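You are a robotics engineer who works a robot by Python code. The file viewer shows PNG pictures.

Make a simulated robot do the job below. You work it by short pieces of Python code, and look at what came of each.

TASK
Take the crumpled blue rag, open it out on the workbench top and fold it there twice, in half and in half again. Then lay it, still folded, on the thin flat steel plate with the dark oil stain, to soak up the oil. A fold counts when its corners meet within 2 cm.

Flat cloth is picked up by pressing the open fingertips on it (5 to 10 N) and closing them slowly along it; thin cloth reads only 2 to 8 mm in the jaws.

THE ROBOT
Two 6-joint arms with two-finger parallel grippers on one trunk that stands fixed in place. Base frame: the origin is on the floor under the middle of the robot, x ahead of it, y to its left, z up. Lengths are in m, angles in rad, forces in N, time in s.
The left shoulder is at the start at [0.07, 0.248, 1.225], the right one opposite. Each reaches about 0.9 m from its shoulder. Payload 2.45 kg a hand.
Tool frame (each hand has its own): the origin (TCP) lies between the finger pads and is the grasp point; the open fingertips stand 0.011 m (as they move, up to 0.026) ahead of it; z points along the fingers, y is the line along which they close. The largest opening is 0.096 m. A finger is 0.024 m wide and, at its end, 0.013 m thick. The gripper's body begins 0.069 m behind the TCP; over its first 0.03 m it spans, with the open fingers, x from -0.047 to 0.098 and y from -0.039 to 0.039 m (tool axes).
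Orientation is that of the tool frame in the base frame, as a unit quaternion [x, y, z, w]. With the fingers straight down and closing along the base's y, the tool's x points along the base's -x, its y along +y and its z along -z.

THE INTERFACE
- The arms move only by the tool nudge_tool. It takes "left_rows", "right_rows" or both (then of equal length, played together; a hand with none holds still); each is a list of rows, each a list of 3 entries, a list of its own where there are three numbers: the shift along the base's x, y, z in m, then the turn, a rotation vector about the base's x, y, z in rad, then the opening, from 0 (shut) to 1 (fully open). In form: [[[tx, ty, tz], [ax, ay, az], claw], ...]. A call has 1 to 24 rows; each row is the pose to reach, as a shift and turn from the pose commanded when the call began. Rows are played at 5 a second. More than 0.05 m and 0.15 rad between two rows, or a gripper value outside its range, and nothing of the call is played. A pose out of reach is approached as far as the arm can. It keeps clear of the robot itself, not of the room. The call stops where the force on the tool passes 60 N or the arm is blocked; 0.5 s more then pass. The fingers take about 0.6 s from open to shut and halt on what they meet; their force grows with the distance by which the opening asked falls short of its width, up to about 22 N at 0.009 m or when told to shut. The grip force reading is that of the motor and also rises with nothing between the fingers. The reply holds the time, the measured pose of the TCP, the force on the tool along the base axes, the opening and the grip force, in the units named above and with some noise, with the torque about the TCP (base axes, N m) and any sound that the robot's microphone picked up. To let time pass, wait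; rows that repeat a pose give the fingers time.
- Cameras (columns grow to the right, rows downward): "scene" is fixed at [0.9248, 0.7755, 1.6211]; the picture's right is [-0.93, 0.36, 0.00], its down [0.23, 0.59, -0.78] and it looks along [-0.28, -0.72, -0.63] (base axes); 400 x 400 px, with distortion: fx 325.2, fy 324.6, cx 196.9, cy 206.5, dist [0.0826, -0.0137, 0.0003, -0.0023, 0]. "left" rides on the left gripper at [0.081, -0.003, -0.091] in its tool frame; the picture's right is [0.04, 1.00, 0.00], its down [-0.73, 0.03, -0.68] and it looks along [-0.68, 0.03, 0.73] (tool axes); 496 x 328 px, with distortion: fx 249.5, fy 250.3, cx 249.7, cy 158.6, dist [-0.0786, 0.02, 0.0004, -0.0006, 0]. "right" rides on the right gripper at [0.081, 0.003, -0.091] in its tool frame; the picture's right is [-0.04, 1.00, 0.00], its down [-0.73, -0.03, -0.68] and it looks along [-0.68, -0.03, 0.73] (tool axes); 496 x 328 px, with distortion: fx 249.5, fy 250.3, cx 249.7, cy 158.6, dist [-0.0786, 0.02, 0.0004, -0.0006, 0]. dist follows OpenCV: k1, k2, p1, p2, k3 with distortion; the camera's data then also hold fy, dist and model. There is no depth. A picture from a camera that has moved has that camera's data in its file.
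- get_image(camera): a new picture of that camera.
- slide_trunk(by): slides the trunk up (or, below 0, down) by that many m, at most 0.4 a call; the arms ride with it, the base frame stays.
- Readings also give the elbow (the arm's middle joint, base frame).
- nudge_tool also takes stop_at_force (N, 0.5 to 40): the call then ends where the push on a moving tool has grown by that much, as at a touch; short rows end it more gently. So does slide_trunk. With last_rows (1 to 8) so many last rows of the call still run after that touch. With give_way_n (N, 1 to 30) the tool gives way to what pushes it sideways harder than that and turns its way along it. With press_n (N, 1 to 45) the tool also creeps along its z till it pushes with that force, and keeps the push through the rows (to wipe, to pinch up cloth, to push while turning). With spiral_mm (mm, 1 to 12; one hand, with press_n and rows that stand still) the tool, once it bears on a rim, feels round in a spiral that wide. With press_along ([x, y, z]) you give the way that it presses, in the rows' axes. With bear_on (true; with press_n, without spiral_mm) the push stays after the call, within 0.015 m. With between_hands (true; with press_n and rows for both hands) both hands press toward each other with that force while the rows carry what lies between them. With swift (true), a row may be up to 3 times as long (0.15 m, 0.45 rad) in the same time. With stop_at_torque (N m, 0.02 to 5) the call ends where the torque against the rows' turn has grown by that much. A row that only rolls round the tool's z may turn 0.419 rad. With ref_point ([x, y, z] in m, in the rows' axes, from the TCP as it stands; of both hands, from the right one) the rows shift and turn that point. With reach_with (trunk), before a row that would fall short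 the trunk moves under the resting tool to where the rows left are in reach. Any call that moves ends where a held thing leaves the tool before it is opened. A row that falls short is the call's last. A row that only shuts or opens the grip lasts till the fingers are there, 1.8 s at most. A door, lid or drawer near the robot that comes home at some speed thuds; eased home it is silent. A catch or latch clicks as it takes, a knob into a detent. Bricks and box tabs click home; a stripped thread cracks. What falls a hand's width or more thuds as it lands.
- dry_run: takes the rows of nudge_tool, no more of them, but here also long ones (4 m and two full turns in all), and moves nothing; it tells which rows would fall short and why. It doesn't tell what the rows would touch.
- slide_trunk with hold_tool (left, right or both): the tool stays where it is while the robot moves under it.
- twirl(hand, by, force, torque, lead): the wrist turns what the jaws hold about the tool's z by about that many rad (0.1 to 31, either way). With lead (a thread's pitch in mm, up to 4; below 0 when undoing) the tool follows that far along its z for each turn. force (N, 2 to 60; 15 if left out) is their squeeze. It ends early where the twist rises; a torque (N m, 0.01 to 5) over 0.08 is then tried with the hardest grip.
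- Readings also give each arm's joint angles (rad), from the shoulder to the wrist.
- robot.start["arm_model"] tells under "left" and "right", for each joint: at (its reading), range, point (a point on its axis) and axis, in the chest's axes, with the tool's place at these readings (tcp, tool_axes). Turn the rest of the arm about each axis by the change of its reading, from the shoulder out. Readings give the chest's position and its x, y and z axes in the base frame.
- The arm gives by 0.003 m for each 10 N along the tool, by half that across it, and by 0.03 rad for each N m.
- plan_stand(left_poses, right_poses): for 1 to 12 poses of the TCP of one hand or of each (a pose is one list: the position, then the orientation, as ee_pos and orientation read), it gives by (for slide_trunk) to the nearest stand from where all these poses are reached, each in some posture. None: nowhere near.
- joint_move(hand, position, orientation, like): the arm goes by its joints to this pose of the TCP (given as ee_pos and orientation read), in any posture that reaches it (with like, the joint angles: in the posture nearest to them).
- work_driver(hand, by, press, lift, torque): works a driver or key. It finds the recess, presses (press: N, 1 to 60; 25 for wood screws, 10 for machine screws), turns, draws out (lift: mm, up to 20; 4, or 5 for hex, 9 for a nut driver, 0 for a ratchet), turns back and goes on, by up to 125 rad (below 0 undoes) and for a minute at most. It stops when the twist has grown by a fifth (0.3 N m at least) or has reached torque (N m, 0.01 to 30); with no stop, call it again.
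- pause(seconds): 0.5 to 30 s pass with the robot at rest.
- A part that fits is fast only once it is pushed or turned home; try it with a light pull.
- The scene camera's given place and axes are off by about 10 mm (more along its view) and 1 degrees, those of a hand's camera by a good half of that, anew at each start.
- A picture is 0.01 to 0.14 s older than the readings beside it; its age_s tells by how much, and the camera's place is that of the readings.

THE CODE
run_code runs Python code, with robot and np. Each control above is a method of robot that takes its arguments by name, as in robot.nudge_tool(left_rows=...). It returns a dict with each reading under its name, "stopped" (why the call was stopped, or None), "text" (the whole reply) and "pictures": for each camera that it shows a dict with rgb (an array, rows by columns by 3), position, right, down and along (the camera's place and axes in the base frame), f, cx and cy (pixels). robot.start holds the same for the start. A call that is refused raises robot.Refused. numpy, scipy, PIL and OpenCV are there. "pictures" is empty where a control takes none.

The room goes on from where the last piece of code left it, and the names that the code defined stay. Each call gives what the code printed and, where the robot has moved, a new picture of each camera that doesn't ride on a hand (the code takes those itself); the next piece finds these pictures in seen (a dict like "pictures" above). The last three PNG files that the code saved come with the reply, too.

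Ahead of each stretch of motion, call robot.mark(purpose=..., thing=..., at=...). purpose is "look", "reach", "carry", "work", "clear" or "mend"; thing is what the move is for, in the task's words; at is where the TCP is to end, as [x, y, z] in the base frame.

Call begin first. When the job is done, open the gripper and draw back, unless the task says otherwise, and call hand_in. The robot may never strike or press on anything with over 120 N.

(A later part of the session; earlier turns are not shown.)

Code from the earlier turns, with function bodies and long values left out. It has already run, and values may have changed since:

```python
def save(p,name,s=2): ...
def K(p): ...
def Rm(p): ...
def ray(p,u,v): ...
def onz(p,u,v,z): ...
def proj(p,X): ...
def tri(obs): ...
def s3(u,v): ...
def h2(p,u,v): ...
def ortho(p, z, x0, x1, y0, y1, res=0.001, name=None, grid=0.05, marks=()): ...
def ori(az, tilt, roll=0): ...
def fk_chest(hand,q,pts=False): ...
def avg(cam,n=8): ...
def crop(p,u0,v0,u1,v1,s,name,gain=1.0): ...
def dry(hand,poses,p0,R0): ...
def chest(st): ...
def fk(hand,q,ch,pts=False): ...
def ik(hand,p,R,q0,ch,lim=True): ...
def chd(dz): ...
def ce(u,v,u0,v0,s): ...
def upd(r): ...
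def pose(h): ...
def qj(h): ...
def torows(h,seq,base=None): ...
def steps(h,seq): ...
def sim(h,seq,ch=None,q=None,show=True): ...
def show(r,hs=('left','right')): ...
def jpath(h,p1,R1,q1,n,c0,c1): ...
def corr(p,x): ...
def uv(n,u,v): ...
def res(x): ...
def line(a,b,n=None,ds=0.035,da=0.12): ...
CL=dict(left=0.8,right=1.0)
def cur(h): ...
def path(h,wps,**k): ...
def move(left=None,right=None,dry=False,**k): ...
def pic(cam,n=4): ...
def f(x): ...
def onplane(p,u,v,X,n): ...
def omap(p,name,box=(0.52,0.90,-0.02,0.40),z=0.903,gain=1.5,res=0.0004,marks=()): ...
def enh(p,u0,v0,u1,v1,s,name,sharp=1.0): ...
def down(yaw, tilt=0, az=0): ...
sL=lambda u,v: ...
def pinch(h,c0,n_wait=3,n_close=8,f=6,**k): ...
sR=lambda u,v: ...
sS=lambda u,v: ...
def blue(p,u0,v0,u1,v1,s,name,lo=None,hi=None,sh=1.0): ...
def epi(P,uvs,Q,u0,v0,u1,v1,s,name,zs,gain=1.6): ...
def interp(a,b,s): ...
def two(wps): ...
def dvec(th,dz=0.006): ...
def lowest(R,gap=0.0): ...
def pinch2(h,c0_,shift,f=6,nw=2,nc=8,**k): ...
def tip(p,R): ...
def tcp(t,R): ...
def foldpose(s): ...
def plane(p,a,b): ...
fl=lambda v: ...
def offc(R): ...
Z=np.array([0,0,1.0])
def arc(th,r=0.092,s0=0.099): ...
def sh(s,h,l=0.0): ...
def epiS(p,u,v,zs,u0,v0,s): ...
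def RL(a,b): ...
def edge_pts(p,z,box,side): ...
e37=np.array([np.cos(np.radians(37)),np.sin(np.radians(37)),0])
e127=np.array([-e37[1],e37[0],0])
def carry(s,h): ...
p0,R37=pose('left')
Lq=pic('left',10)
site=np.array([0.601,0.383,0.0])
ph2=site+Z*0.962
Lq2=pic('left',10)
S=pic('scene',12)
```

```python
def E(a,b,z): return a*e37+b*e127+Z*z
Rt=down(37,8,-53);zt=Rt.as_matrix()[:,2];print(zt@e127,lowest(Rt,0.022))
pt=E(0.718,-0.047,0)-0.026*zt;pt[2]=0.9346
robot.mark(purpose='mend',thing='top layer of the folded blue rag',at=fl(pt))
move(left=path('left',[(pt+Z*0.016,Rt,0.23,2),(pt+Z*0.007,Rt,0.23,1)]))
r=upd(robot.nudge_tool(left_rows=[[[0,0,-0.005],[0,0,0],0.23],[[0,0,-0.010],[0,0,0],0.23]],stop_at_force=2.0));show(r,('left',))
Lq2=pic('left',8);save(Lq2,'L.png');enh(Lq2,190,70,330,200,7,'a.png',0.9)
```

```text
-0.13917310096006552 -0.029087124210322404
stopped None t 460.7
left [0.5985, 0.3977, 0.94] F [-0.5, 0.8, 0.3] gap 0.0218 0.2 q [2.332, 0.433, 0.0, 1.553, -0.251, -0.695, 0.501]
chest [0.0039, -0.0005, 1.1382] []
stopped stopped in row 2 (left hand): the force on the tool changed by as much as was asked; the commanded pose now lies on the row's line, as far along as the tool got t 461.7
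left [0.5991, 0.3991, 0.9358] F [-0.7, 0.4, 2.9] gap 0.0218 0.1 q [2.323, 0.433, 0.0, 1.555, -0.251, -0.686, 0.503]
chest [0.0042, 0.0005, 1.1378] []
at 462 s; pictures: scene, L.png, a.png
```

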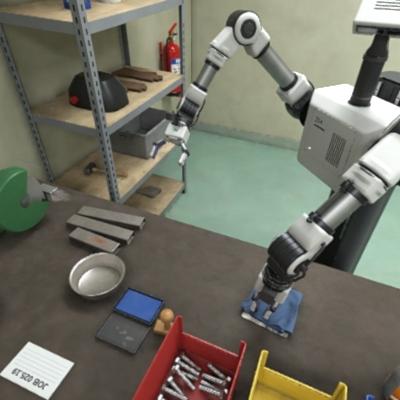

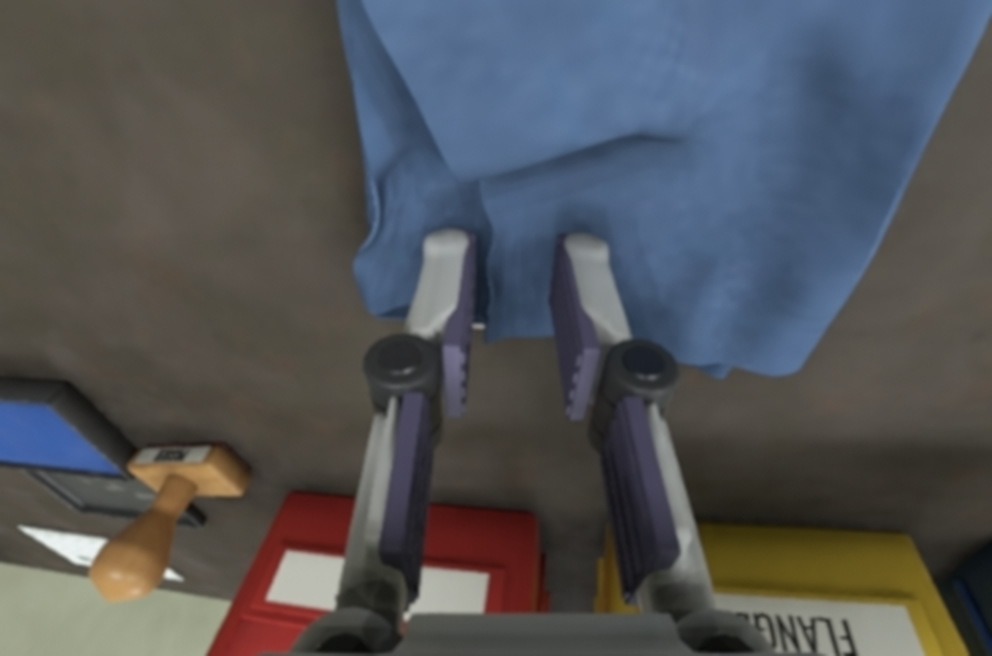

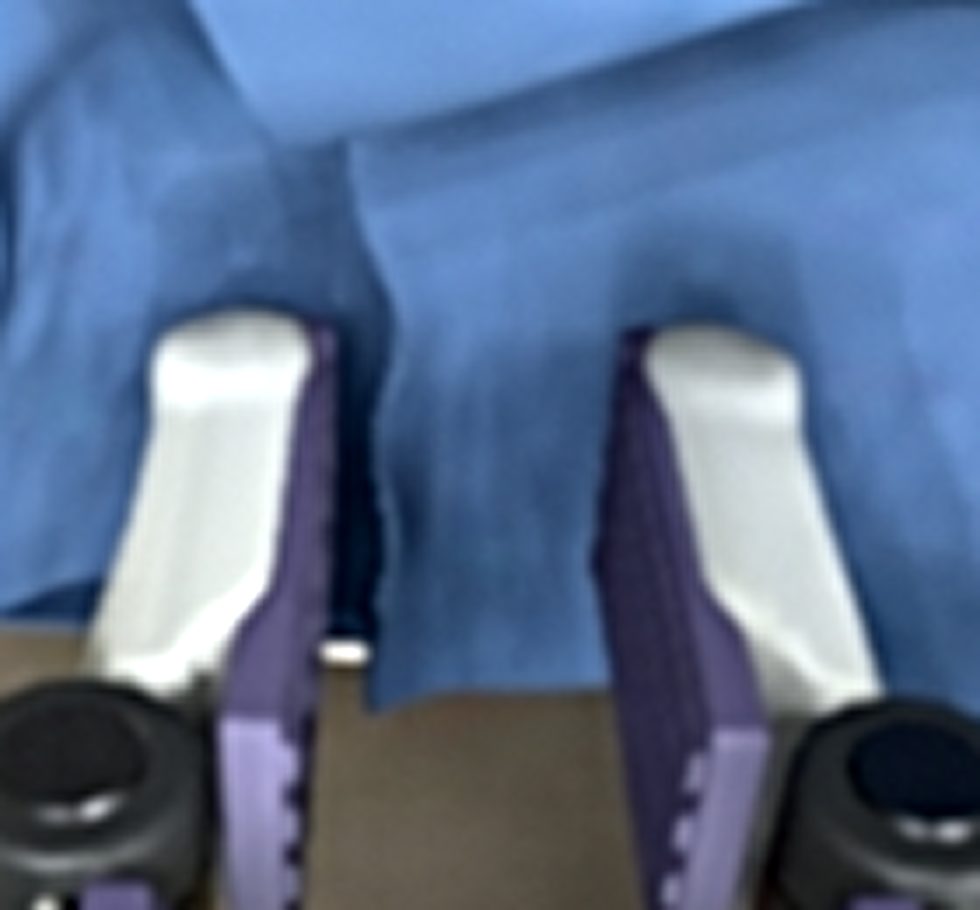

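```python
for a in [(372,712),(392,320)]:
    print([np.round([z,*(onz(Lq2,*ce(*a,190,70,7),z)@np.array([e37,e127]).T)],4) for z in (0.909,0.913,0.917)])
shf=0.010*(np.cos(np.radians(8))*e127-np.sin(np.radians(8))*Z)
pinch2('left',0.23,shf,f=4,nw=1,nc=6,press_along=[0,0,-1])
Lq2=pic('left',4);save(Lq2,'L.png');enh(Lq2,170,70,330,200,6,'a.png',0.9)
S=pic('scene',6);enh(S,230,270,305,342,13,'c.png',0.8)
```

```text
[array([ 0.909 ,  0.7517, -0.0512]), array([ 0.913 ,  0.7476, -0.0506]), array([ 0.917 ,  0.7435, -0.05  ])]
[array([ 0.909 ,  0.7084, -0.0501]), array([ 0.913 ,  0.7058, -0.0495]), array([ 0.917 ,  0.7032, -0.0489])]
stopped None t 463.9
left [0.5922, 0.4053, 0.9336] F [0.7, -0.2, 3.3] gap 0.0022 17.0 q [2.33, 0.457, 0.0, 1.569, -0.281, -0.679, 0.51]
chest [0.0038, 0.0004, 1.1379] []
at 469 s; pictures: scene, L.png, a.png, c.png
```

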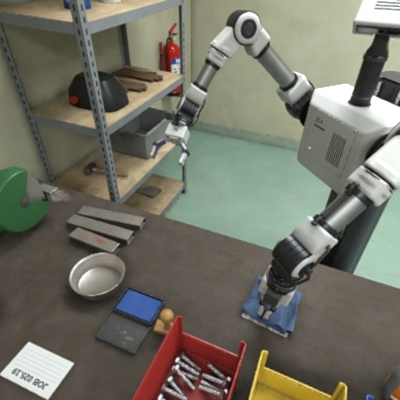

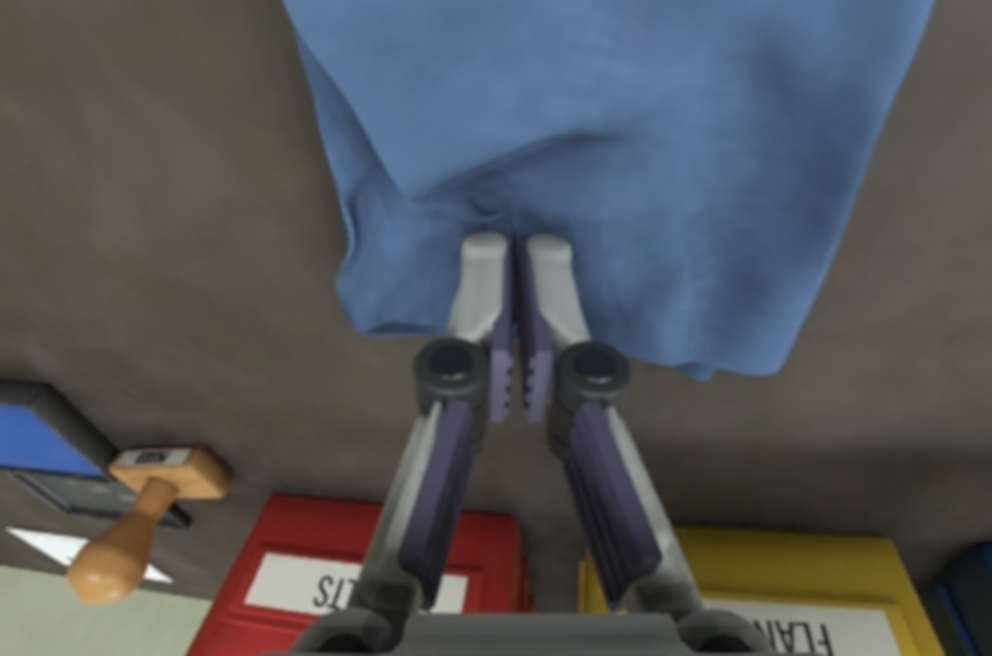

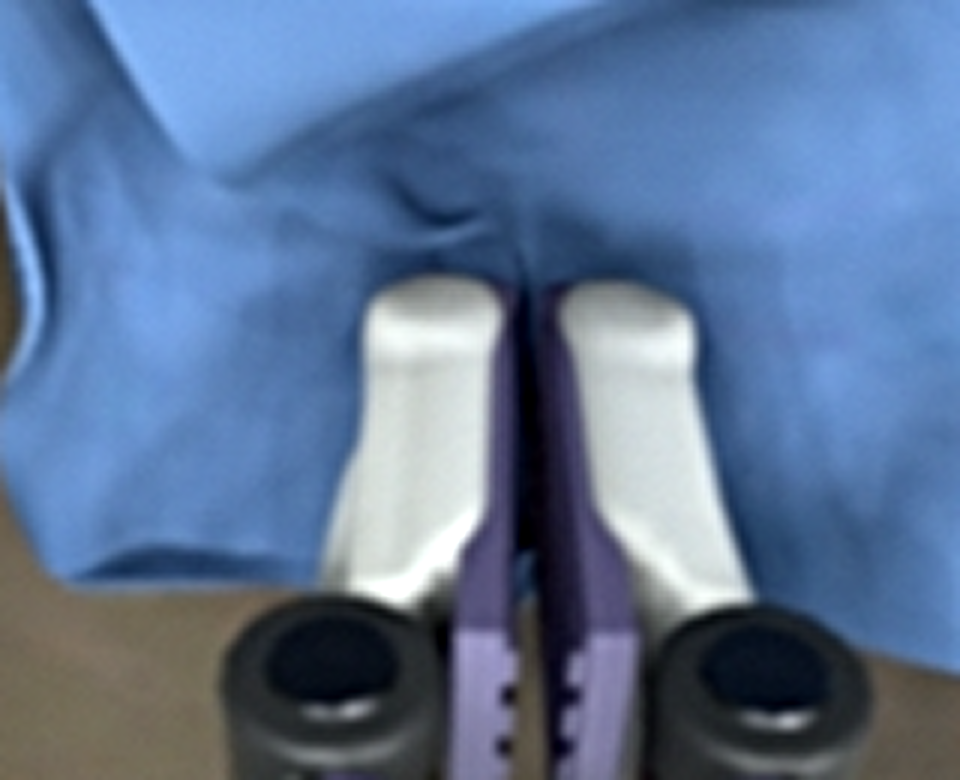

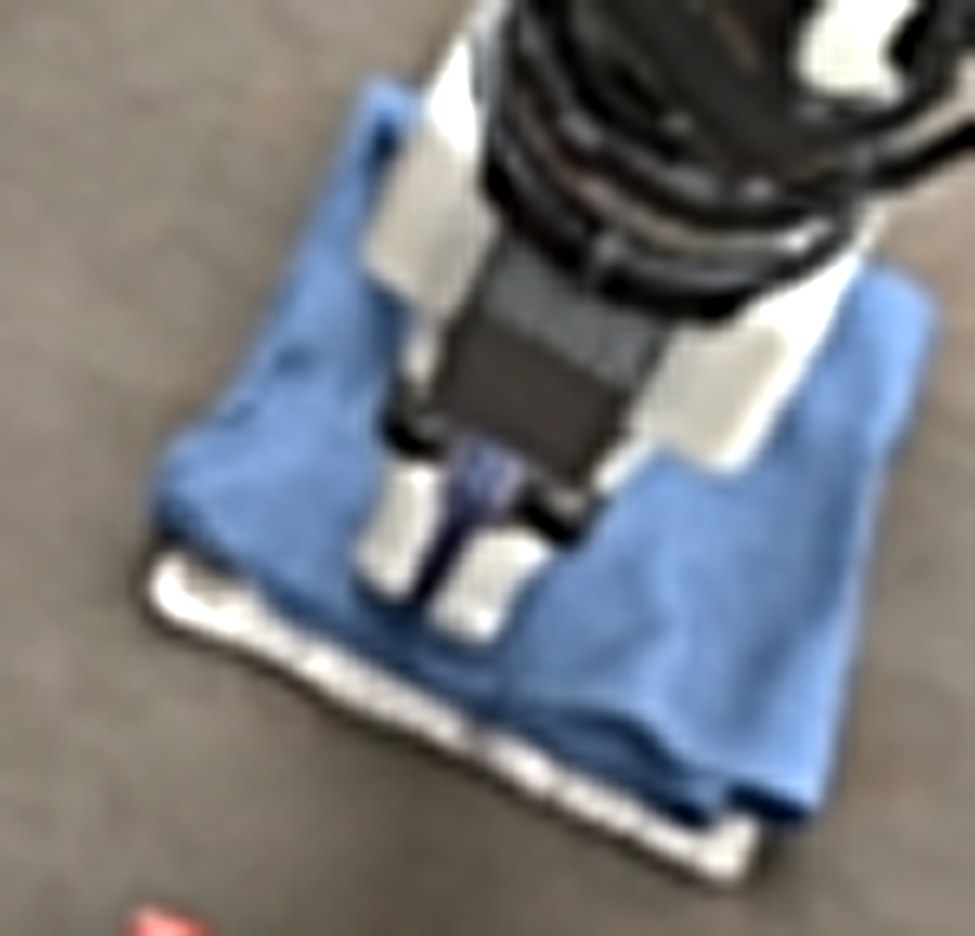

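```python
t0=tip(*pose('left'));print(np.round([t0@e37,t0@e127,t0[2]],4))
def tp(b,h,tl,a=0.0):
    R=down(37,tl,-53);return (tcp(t0+b*e127+a*e37+Z*h,R),R,0)
robot.mark(purpose='mend',thing='top layer of the folded blue rag',at=fl(tp(-0.034,0.004,-10)[0]))
move(left=[tp(-0.001,0.005,7),tp(-0.005,0.009,4),tp(-0.011,0.010,0),tp(-0.016,0.010,-3)])
Lq2=pic('left',3);save(Lq2,'L.png');enh(Lq2,170,70,330,200,6,'a.png',0.9)
S=pic('scene',5);enh(S,230,270,305,342,13,'c.png',0.8)
```

```text
[ 0.7169 -0.0363  0.9079]
stopped None t 470.6
left [0.6047, 0.39, 0.9426] F [-0.3, -0.2, 0.4] gap 0.0016 16.5 q [2.278, 0.311, 0.0, 1.47, -0.328, -0.829, 0.642]
chest [0.0045, 0.0004, 1.1379] []
at 474 s; pictures: scene, L.png, a.png, c.png
```

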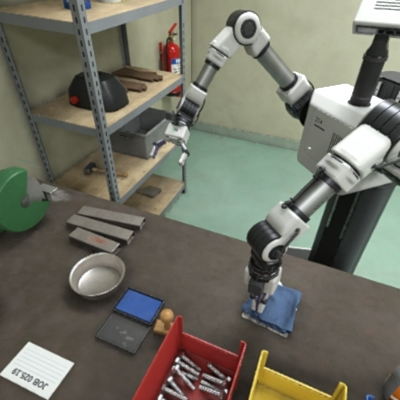

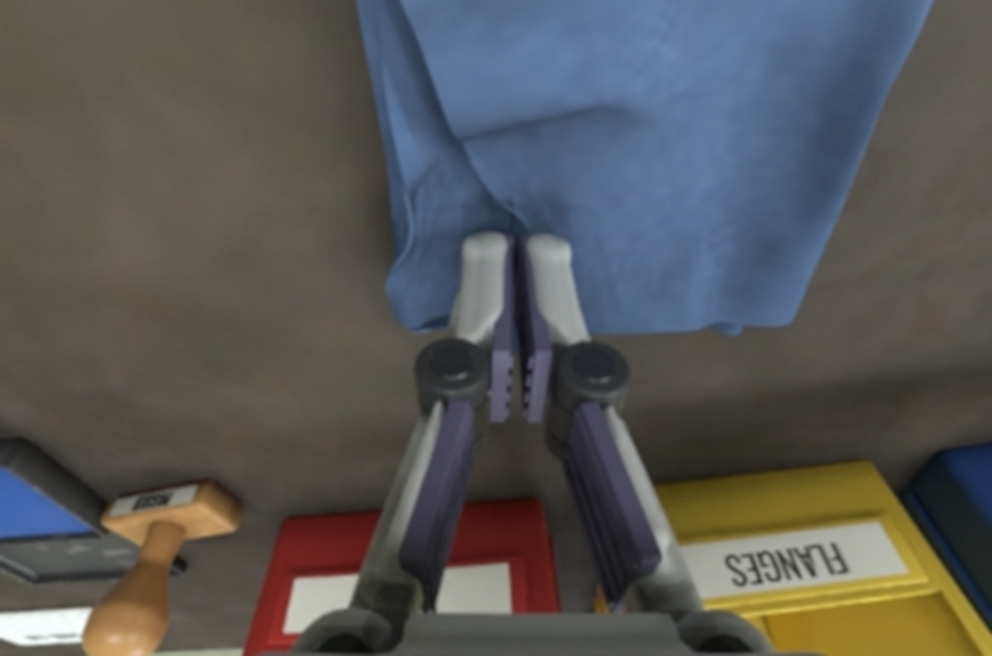

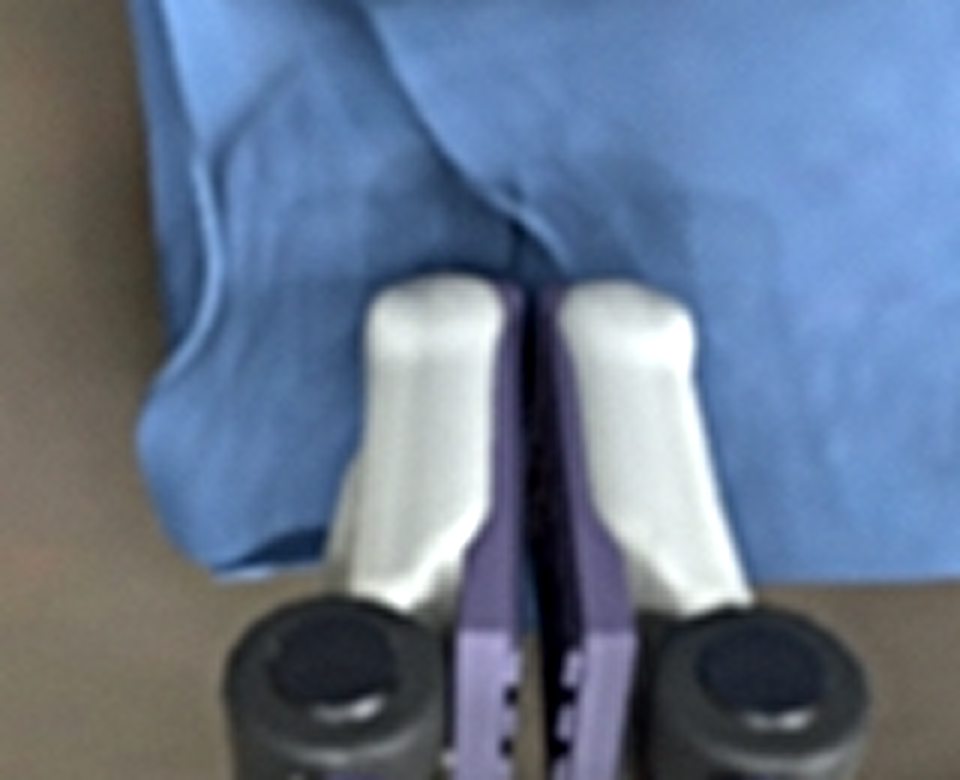

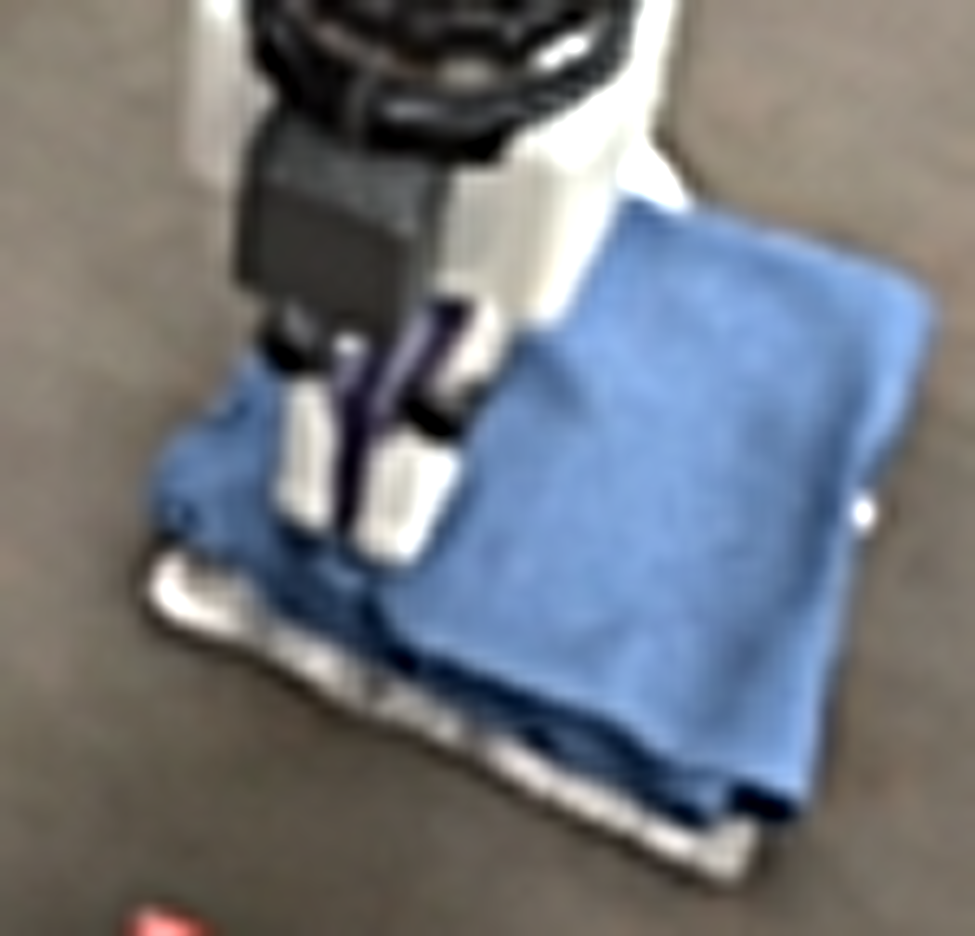

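```python
EE=np.array([e37,e127]).T
def ee(p,u,v,z): return np.round(onz(p,u,v,z)@EE,4)
for n_,a in [('c bulge',(135,440)),('c flange',(218,250)),('c corner',(215,578)),('hem',(480,190))]: print(n_,ee(Lq2,*ce(*a,170,70,6),0.909))
print('outer',ee(Lq2,397,161,0.909),'inner',ee(Lq2,370,166,0.909))
print(np.round(tip(*pose('left'))@EE,4))
Lq2=pic('left',6);enh(Lq2,225,80,295,135,14,'a.png',1.0)
S=pic('scene',10);enh(S,238,298,278,332,24,'c.png',0.8)
```

```text
c bulge [ 0.7335 -0.0873]
c flange [ 0.7108 -0.077 ]
c corner [ 0.7533 -0.0807]
hem [ 0.7042 -0.0526]
outer [0.7489 0.0537] inner [0.7537 0.0351]
[ 0.7175 -0.0512]
at 474 s; pictures: a.png, c.png
```

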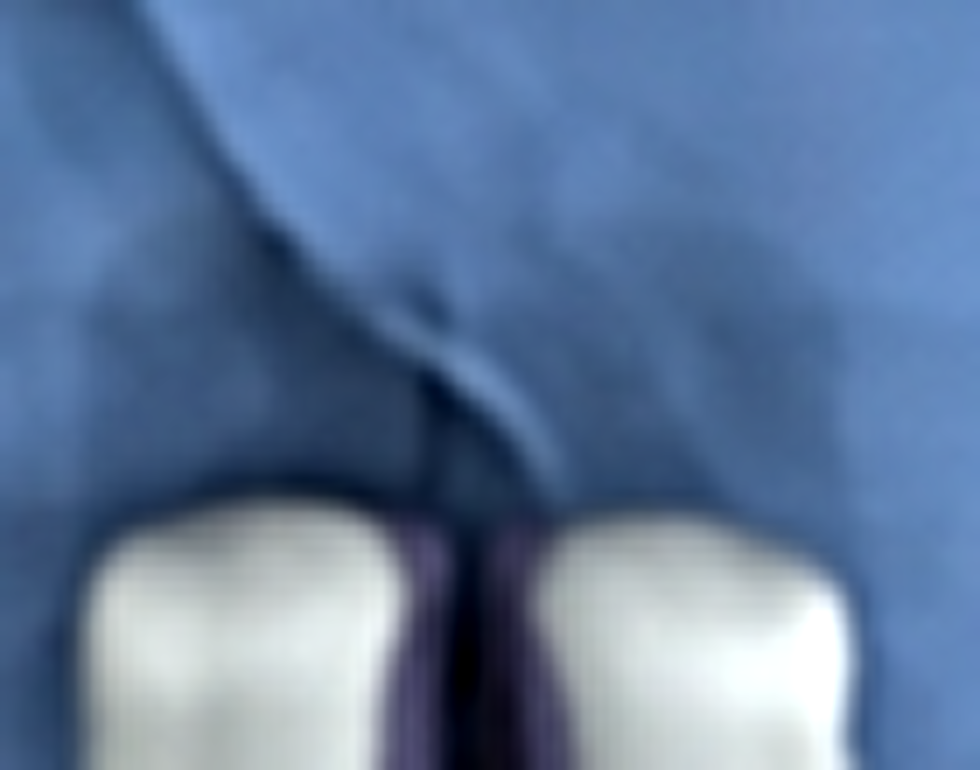

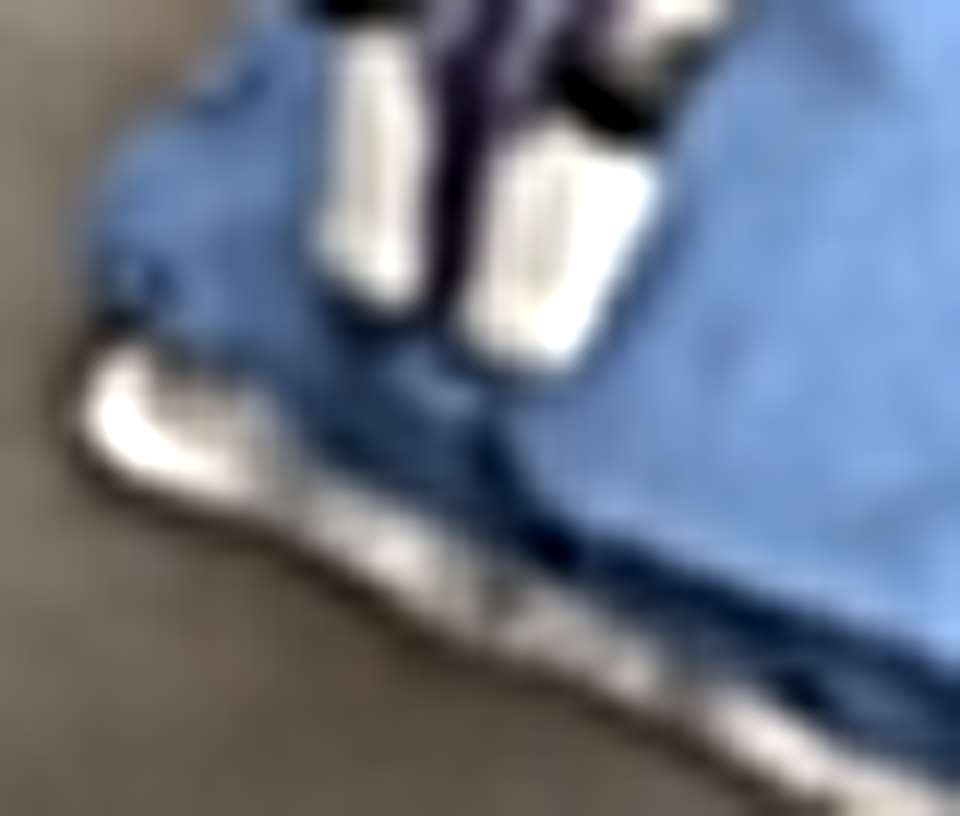

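```python
move(left=[tp(-0.021,0.010,-6),tp(-0.026,0.010,-9),tp(-0.031,0.009,-12),tp(-0.035,0.007,-14)])
Lq2=pic('left',3);save(Lq2,'L.png');enh(Lq2,190,70,330,200,7,'a.png',0.9)
S=pic('scene',5);enh(S,230,270,305,342,13,'c.png',0.8)
```

```text
stopped None t 475.6
left [0.6198, 0.369, 0.9393] F [0.2, -0.3, 0.4] gap 0.0016 16.7 q [2.185, 0.168, 0.0, 1.33, -0.374, -0.998, 0.742]
chest [0.0047, 0.0002, 1.1379] []
at 476 s; pictures: scene, L.png, a.png, c.png
```

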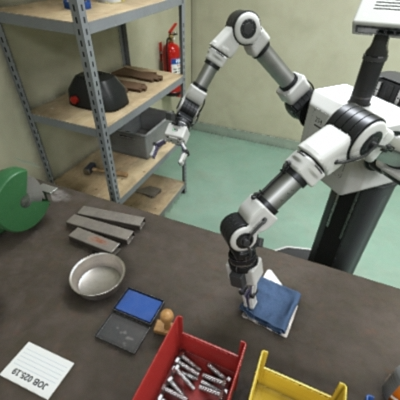

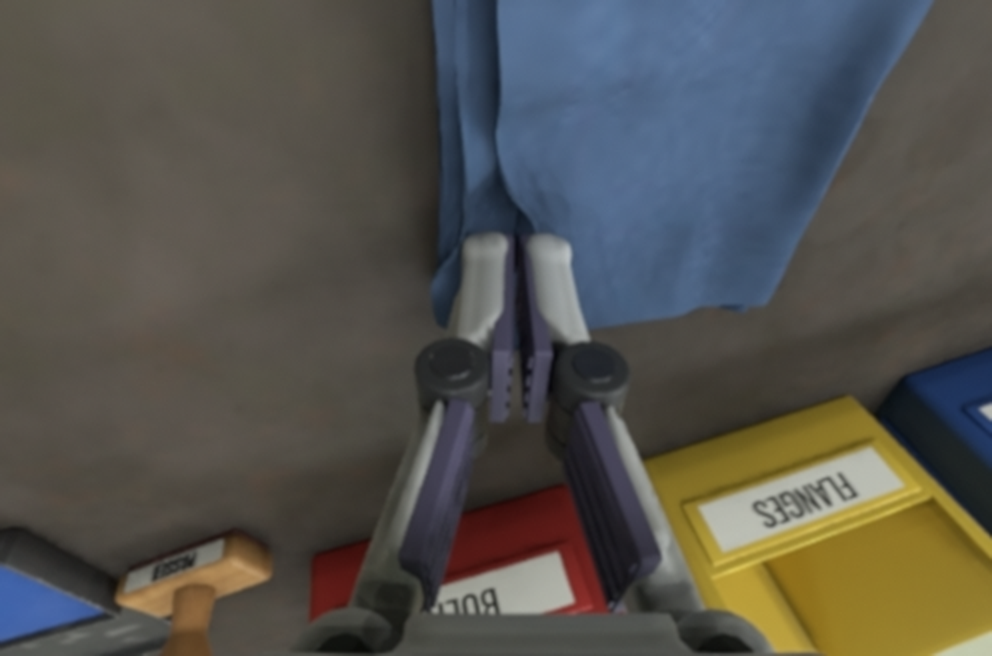

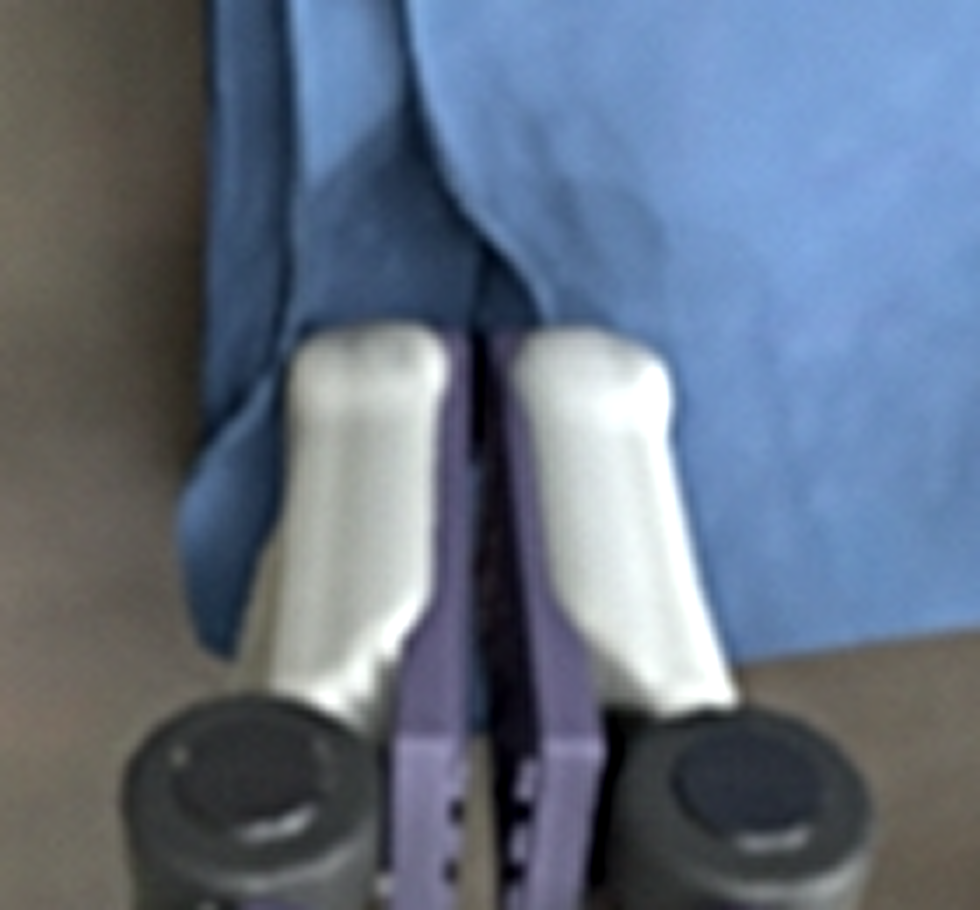

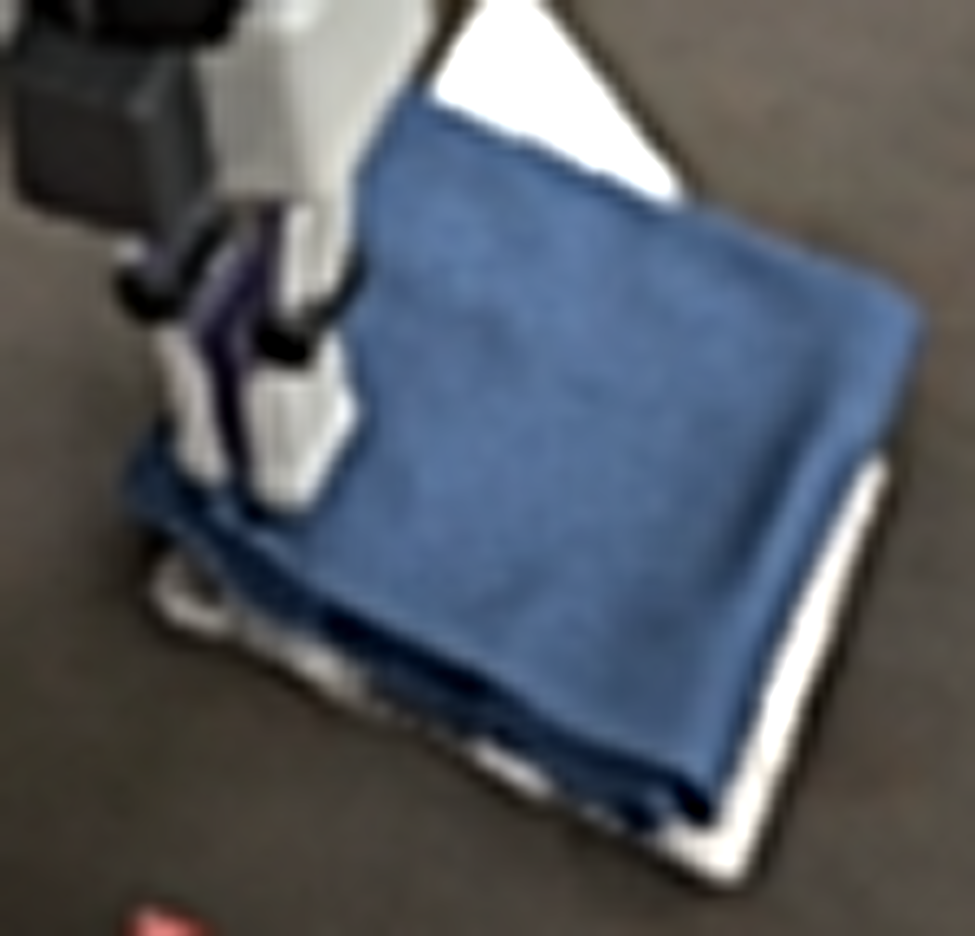

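```python
def tpc(b,h,tl,c,a=0.0):
    p,R,_=tp(b,h,tl,a);return (p,R,c)
robot.mark(purpose='clear',thing='folded blue rag on the steel plate',at=fl(tp(-0.02,0.05,0)[0]))
move(left=[tpc(-0.037,0.008,-13,0.06),tpc(-0.040,0.010,-11,0.14),tpc(-0.040,0.016,-9,0.16),tpc(-0.036,0.034,-5,0.2),tpc(-0.02,0.046,0,0.2,0.004),tpc(0.0,0.05,0,0.1,0.008)])
Lq=pic('left',8);save(Lq,'L.png');enh(Lq,150,70,270,170,8,'a.png',0.9)
S=pic('scene',12);enh(S,230,270,305,342,13,'c.png',0.8)
```

```text
stopped None t 477.7
left [0.6, 0.4098, 0.9844] F [-0.5, 0.6, 0.1] gap 0.0088 0.0 q [2.374, 0.377, 0.0, 1.482, -0.347, -0.88, 0.6]
chest [0.0042, 0.0008, 1.1379] []
at 478 s; pictures: scene, L.png, a.png, c.png
```

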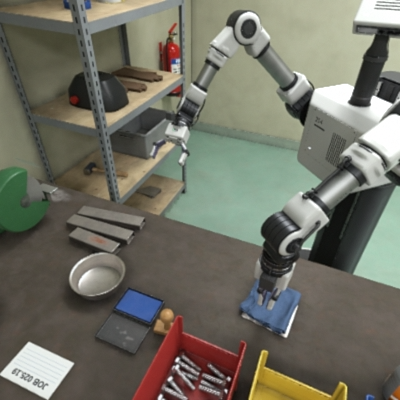

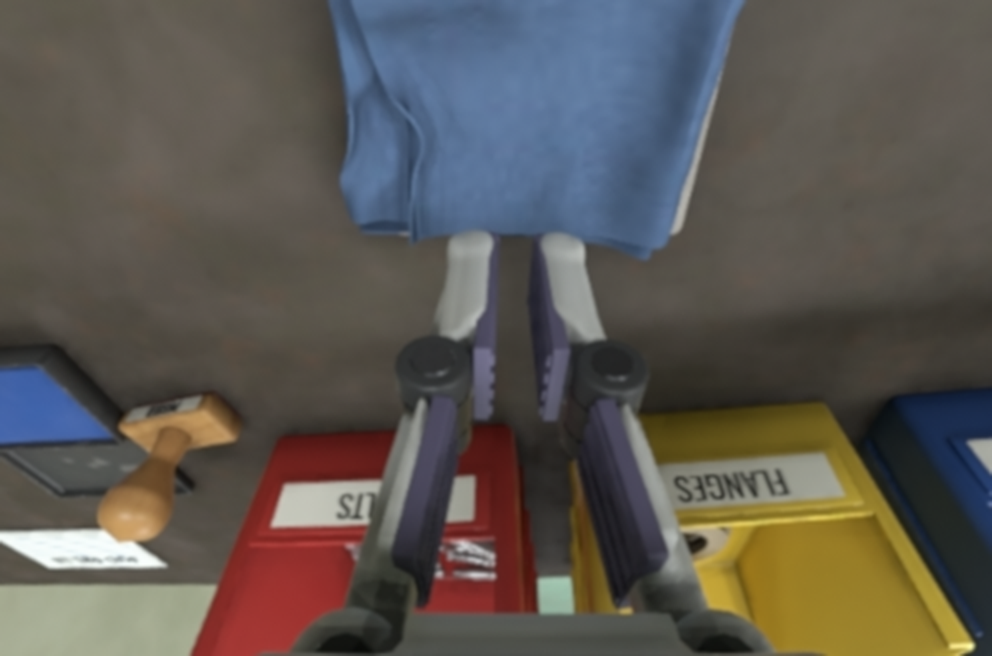

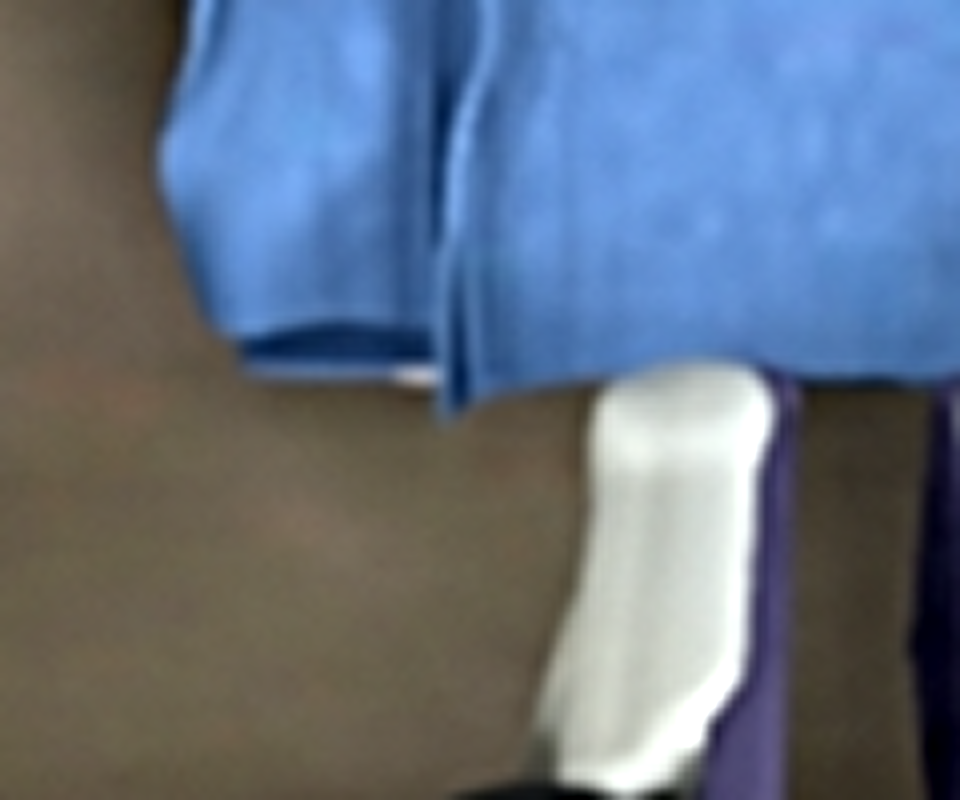

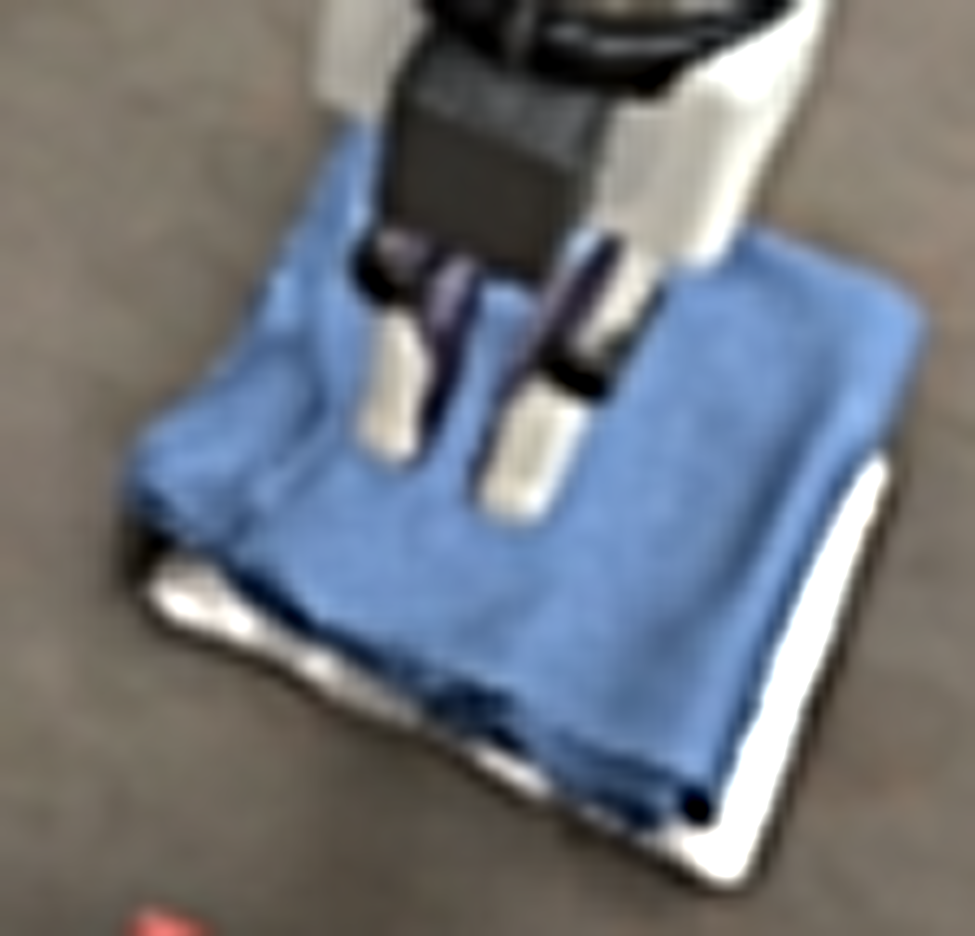

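```python
S=pic('scene',24);enh(S,236,298,266,324,32,'c.png',0.9)
for n_,a in [('D',(445,420)),('Dbase',(478,405)),('hem mid',(455,200)),('c',(215,335)),('cb',(160,160)),('B',(245,378))]:
    for z in (0.906,0.911,0.916,0.921,0.926):
        X=onz(Lq,*ce(*a,150,70,8),z);print(n_,z,np.round(X@EE,4),np.round((proj(S,X)[0]-[236,298]+.5)*32))
print('outer',ee(Lq,333,123,0.911),'inner',ee(Lq,324.5,129.5,0.909))
print('plate corner',ee(Lq,339,117,0.904),np.array([0.577,0.476,0])@EE, 'plate far edge',ee(Lq,*ce(415,385,150,70,8),0.904))
omap(Lq,'mL.png',box=(0.52,0.68,0.32,0.48),z=0.911,gain=1.3,res=0.0002)
```

```text
D 0.906 [ 0.7549 -0.0699] [296. 645.]
D 0.911 [ 0.7515 -0.0689] [333. 579.]
D 0.916 [ 0.748  -0.0679] [371. 514.]
D 0.921 [ 0.7446 -0.0669] [408. 448.]
D 0.926 [ 0.7411 -0.0659] [445. 382.]
Dbase 0.906 [ 0.753  -0.0665] [347. 647.]
Dbase 0.911 [ 0.7496 -0.0656] [383. 582.]
Dbase 0.916 [ 0.7463 -0.0647] [419. 516.]
Dbase 0.921 [ 0.7429 -0.0638] [454. 450.]
Dbase 0.926 [ 0.7395 -0.0629] [490. 384.]
hem mid 0.906 [ 0.7307 -0.0669] [460. 426.]
hem mid 0.911 [ 0.728 -0.066] [492. 368.]
hem mid 0.916 [ 0.7253 -0.0651] [524. 310.]
hem mid 0.921 [ 0.7226 -0.0642] [556. 252.]
hem mid 0.926 [ 0.7199 -0.0633] [588. 193.]
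c 0.906 [ 0.7457 -0.0913] [ 94. 423.]
c 0.911 [ 0.7426 -0.0897] [137. 366.]
c 0.916 [ 0.7394 -0.088 ] [179. 307.]
c 0.921 [ 0.7362 -0.0864] [222. 249.]
c 0.926 [ 0.7331 -0.0847] [264. 191.]
cb 0.906 [ 0.7274 -0.0934] [170. 237.]
cb 0.911 [ 0.7248 -0.0917] [209. 186.]
cb 0.916 [ 0.7221 -0.09  ] [249. 134.]
cb 0.921 [ 0.7195 -0.0883] [289.  82.]
cb 0.926 [ 0.7169 -0.0865] [329.  29.]
B 0.906 [ 0.7506 -0.0892] [ 93. 483.]
B 0.911 [ 0.7472 -0.0876] [136. 423.]
B 0.916 [ 0.7439 -0.086 ] [178. 363.]
B 0.921 [ 0.7406 -0.0844] [221. 303.]
B 0.926 [ 0.7373 -0.0828] [264. 243.]
outer [0.7485 0.0296] inner [0.7564 0.0252]
plate corner [0.7474 0.0359] [0.7473 0.0329] plate far edge [ 0.7522 -0.0729]
at 478 s; pictures: c.png, mL.png
```

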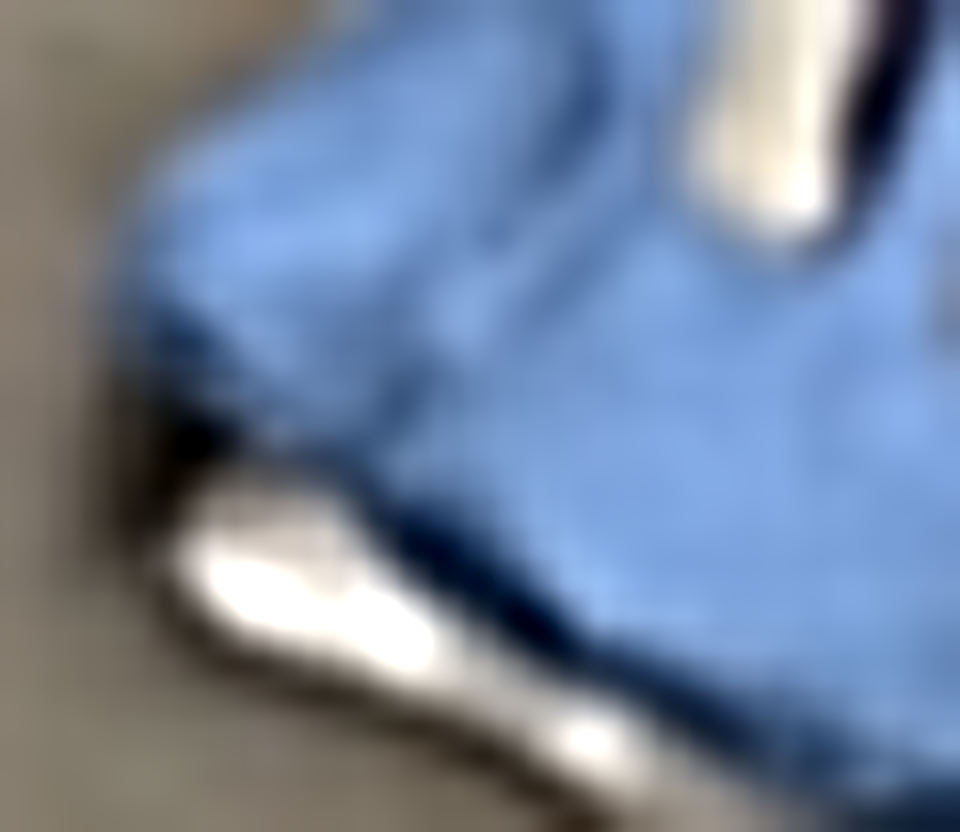

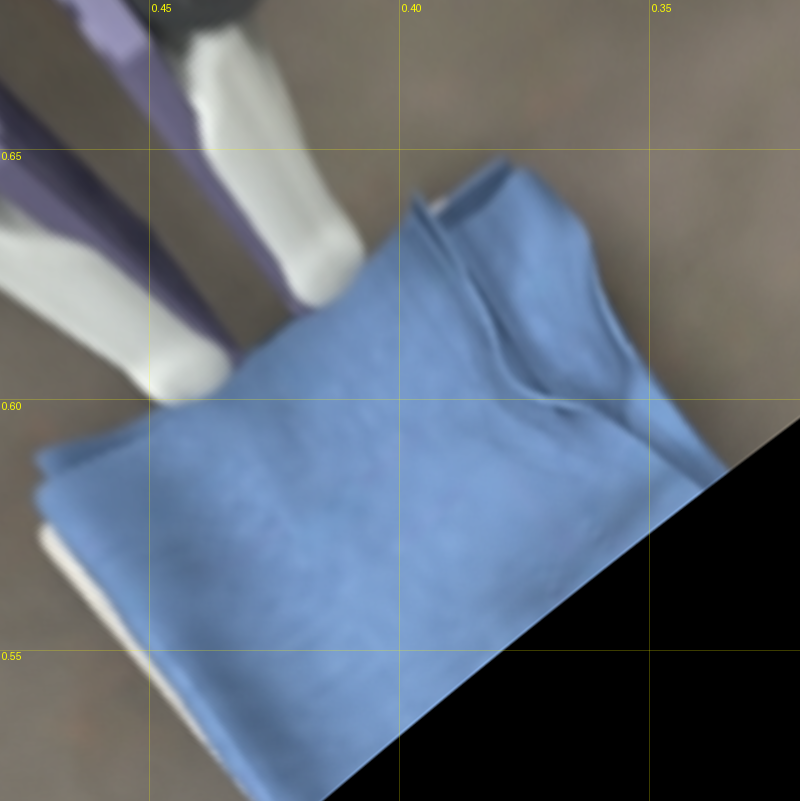

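```python
Ri=down(37,3,-53);zi=Ri.as_matrix()[:,2]
pi_=E(0.730,-0.041,0)-0.026*zi;pi_[2]=0.9335
robot.mark(purpose='mend',thing='top hem of the folded blue rag, smoothed flat',at=fl(pi_-0.0135*e127))
move(left=path('left',[(pi_+Z*0.02,Ri,0.03,2),(pi_+Z*0.006,Ri,0.03,1)]))
r=upd(robot.nudge_tool(left_rows=[[[0,0,-0.005],[0,0,0],0.03],[[0,0,-0.010],[0,0,0],0.03]],stop_at_force=2.0));show(r,('left',))
axr=np.cross(-e127,Z)   # positive raises the outer finger
n=6
rows=[[[0,0,0],[0,0,0],0.03]]+[[fl(-0.013*e127*(i+1)/n),[0,0,0],0.03+0.27*(i+1)/n] for i in range(n)]
rows+=[[fl(-0.013*e127),fl(-0.05*axr),0.30]]+[[fl(-0.013*e127),fl(-0.085*axr),0.30]]*5
r=upd(robot.nudge_tool(left_rows=rows,press_n=5,press_along=[0,0,-1]));CL['left']=0.30;show(r,('left',))
Lq2=pic('left',4);save(Lq2,'L.png');enh(Lq2,180,70,320,200,7,'a.png',0.9)
S=pic('scene',6);enh(S,230,270,305,342,13,'c.png',0.8)
```

```text
stopped None t 478.8
left [0.6074, 0.4063, 0.9415] F [0.5, 0.5, -0.5] gap 0.0018 0.1 q [2.292, 0.389, 0.0, 1.478, -0.295, -0.771, 0.553]
chest [0.0042, 0.0008, 1.1379] []
stopped stopped in row 2 (left hand): the force on the tool changed by as much as was asked; the commanded pose now lies on the row's line, as far along as the tool got t 479.9
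left [0.6079, 0.4056, 0.9341] F [-0.4, 0.2, 1.9] gap 0.0018 0.0 q [2.279, 0.387, 0.0, 1.478, -0.295, -0.761, 0.553]
chest [0.0042, 0.0006, 1.1378] []
stopped None t 482.7
left [0.6163, 0.3956, 0.9344] F [0.4, -0.5, 6.0] gap 0.0285 0.7 q [2.241, 0.318, 0.0, 1.419, -0.302, -0.829, 0.607]
chest [0.0039, 0.0001, 1.1379] []
at 483 s; pictures: scene, L.png, a.png, c.png
```

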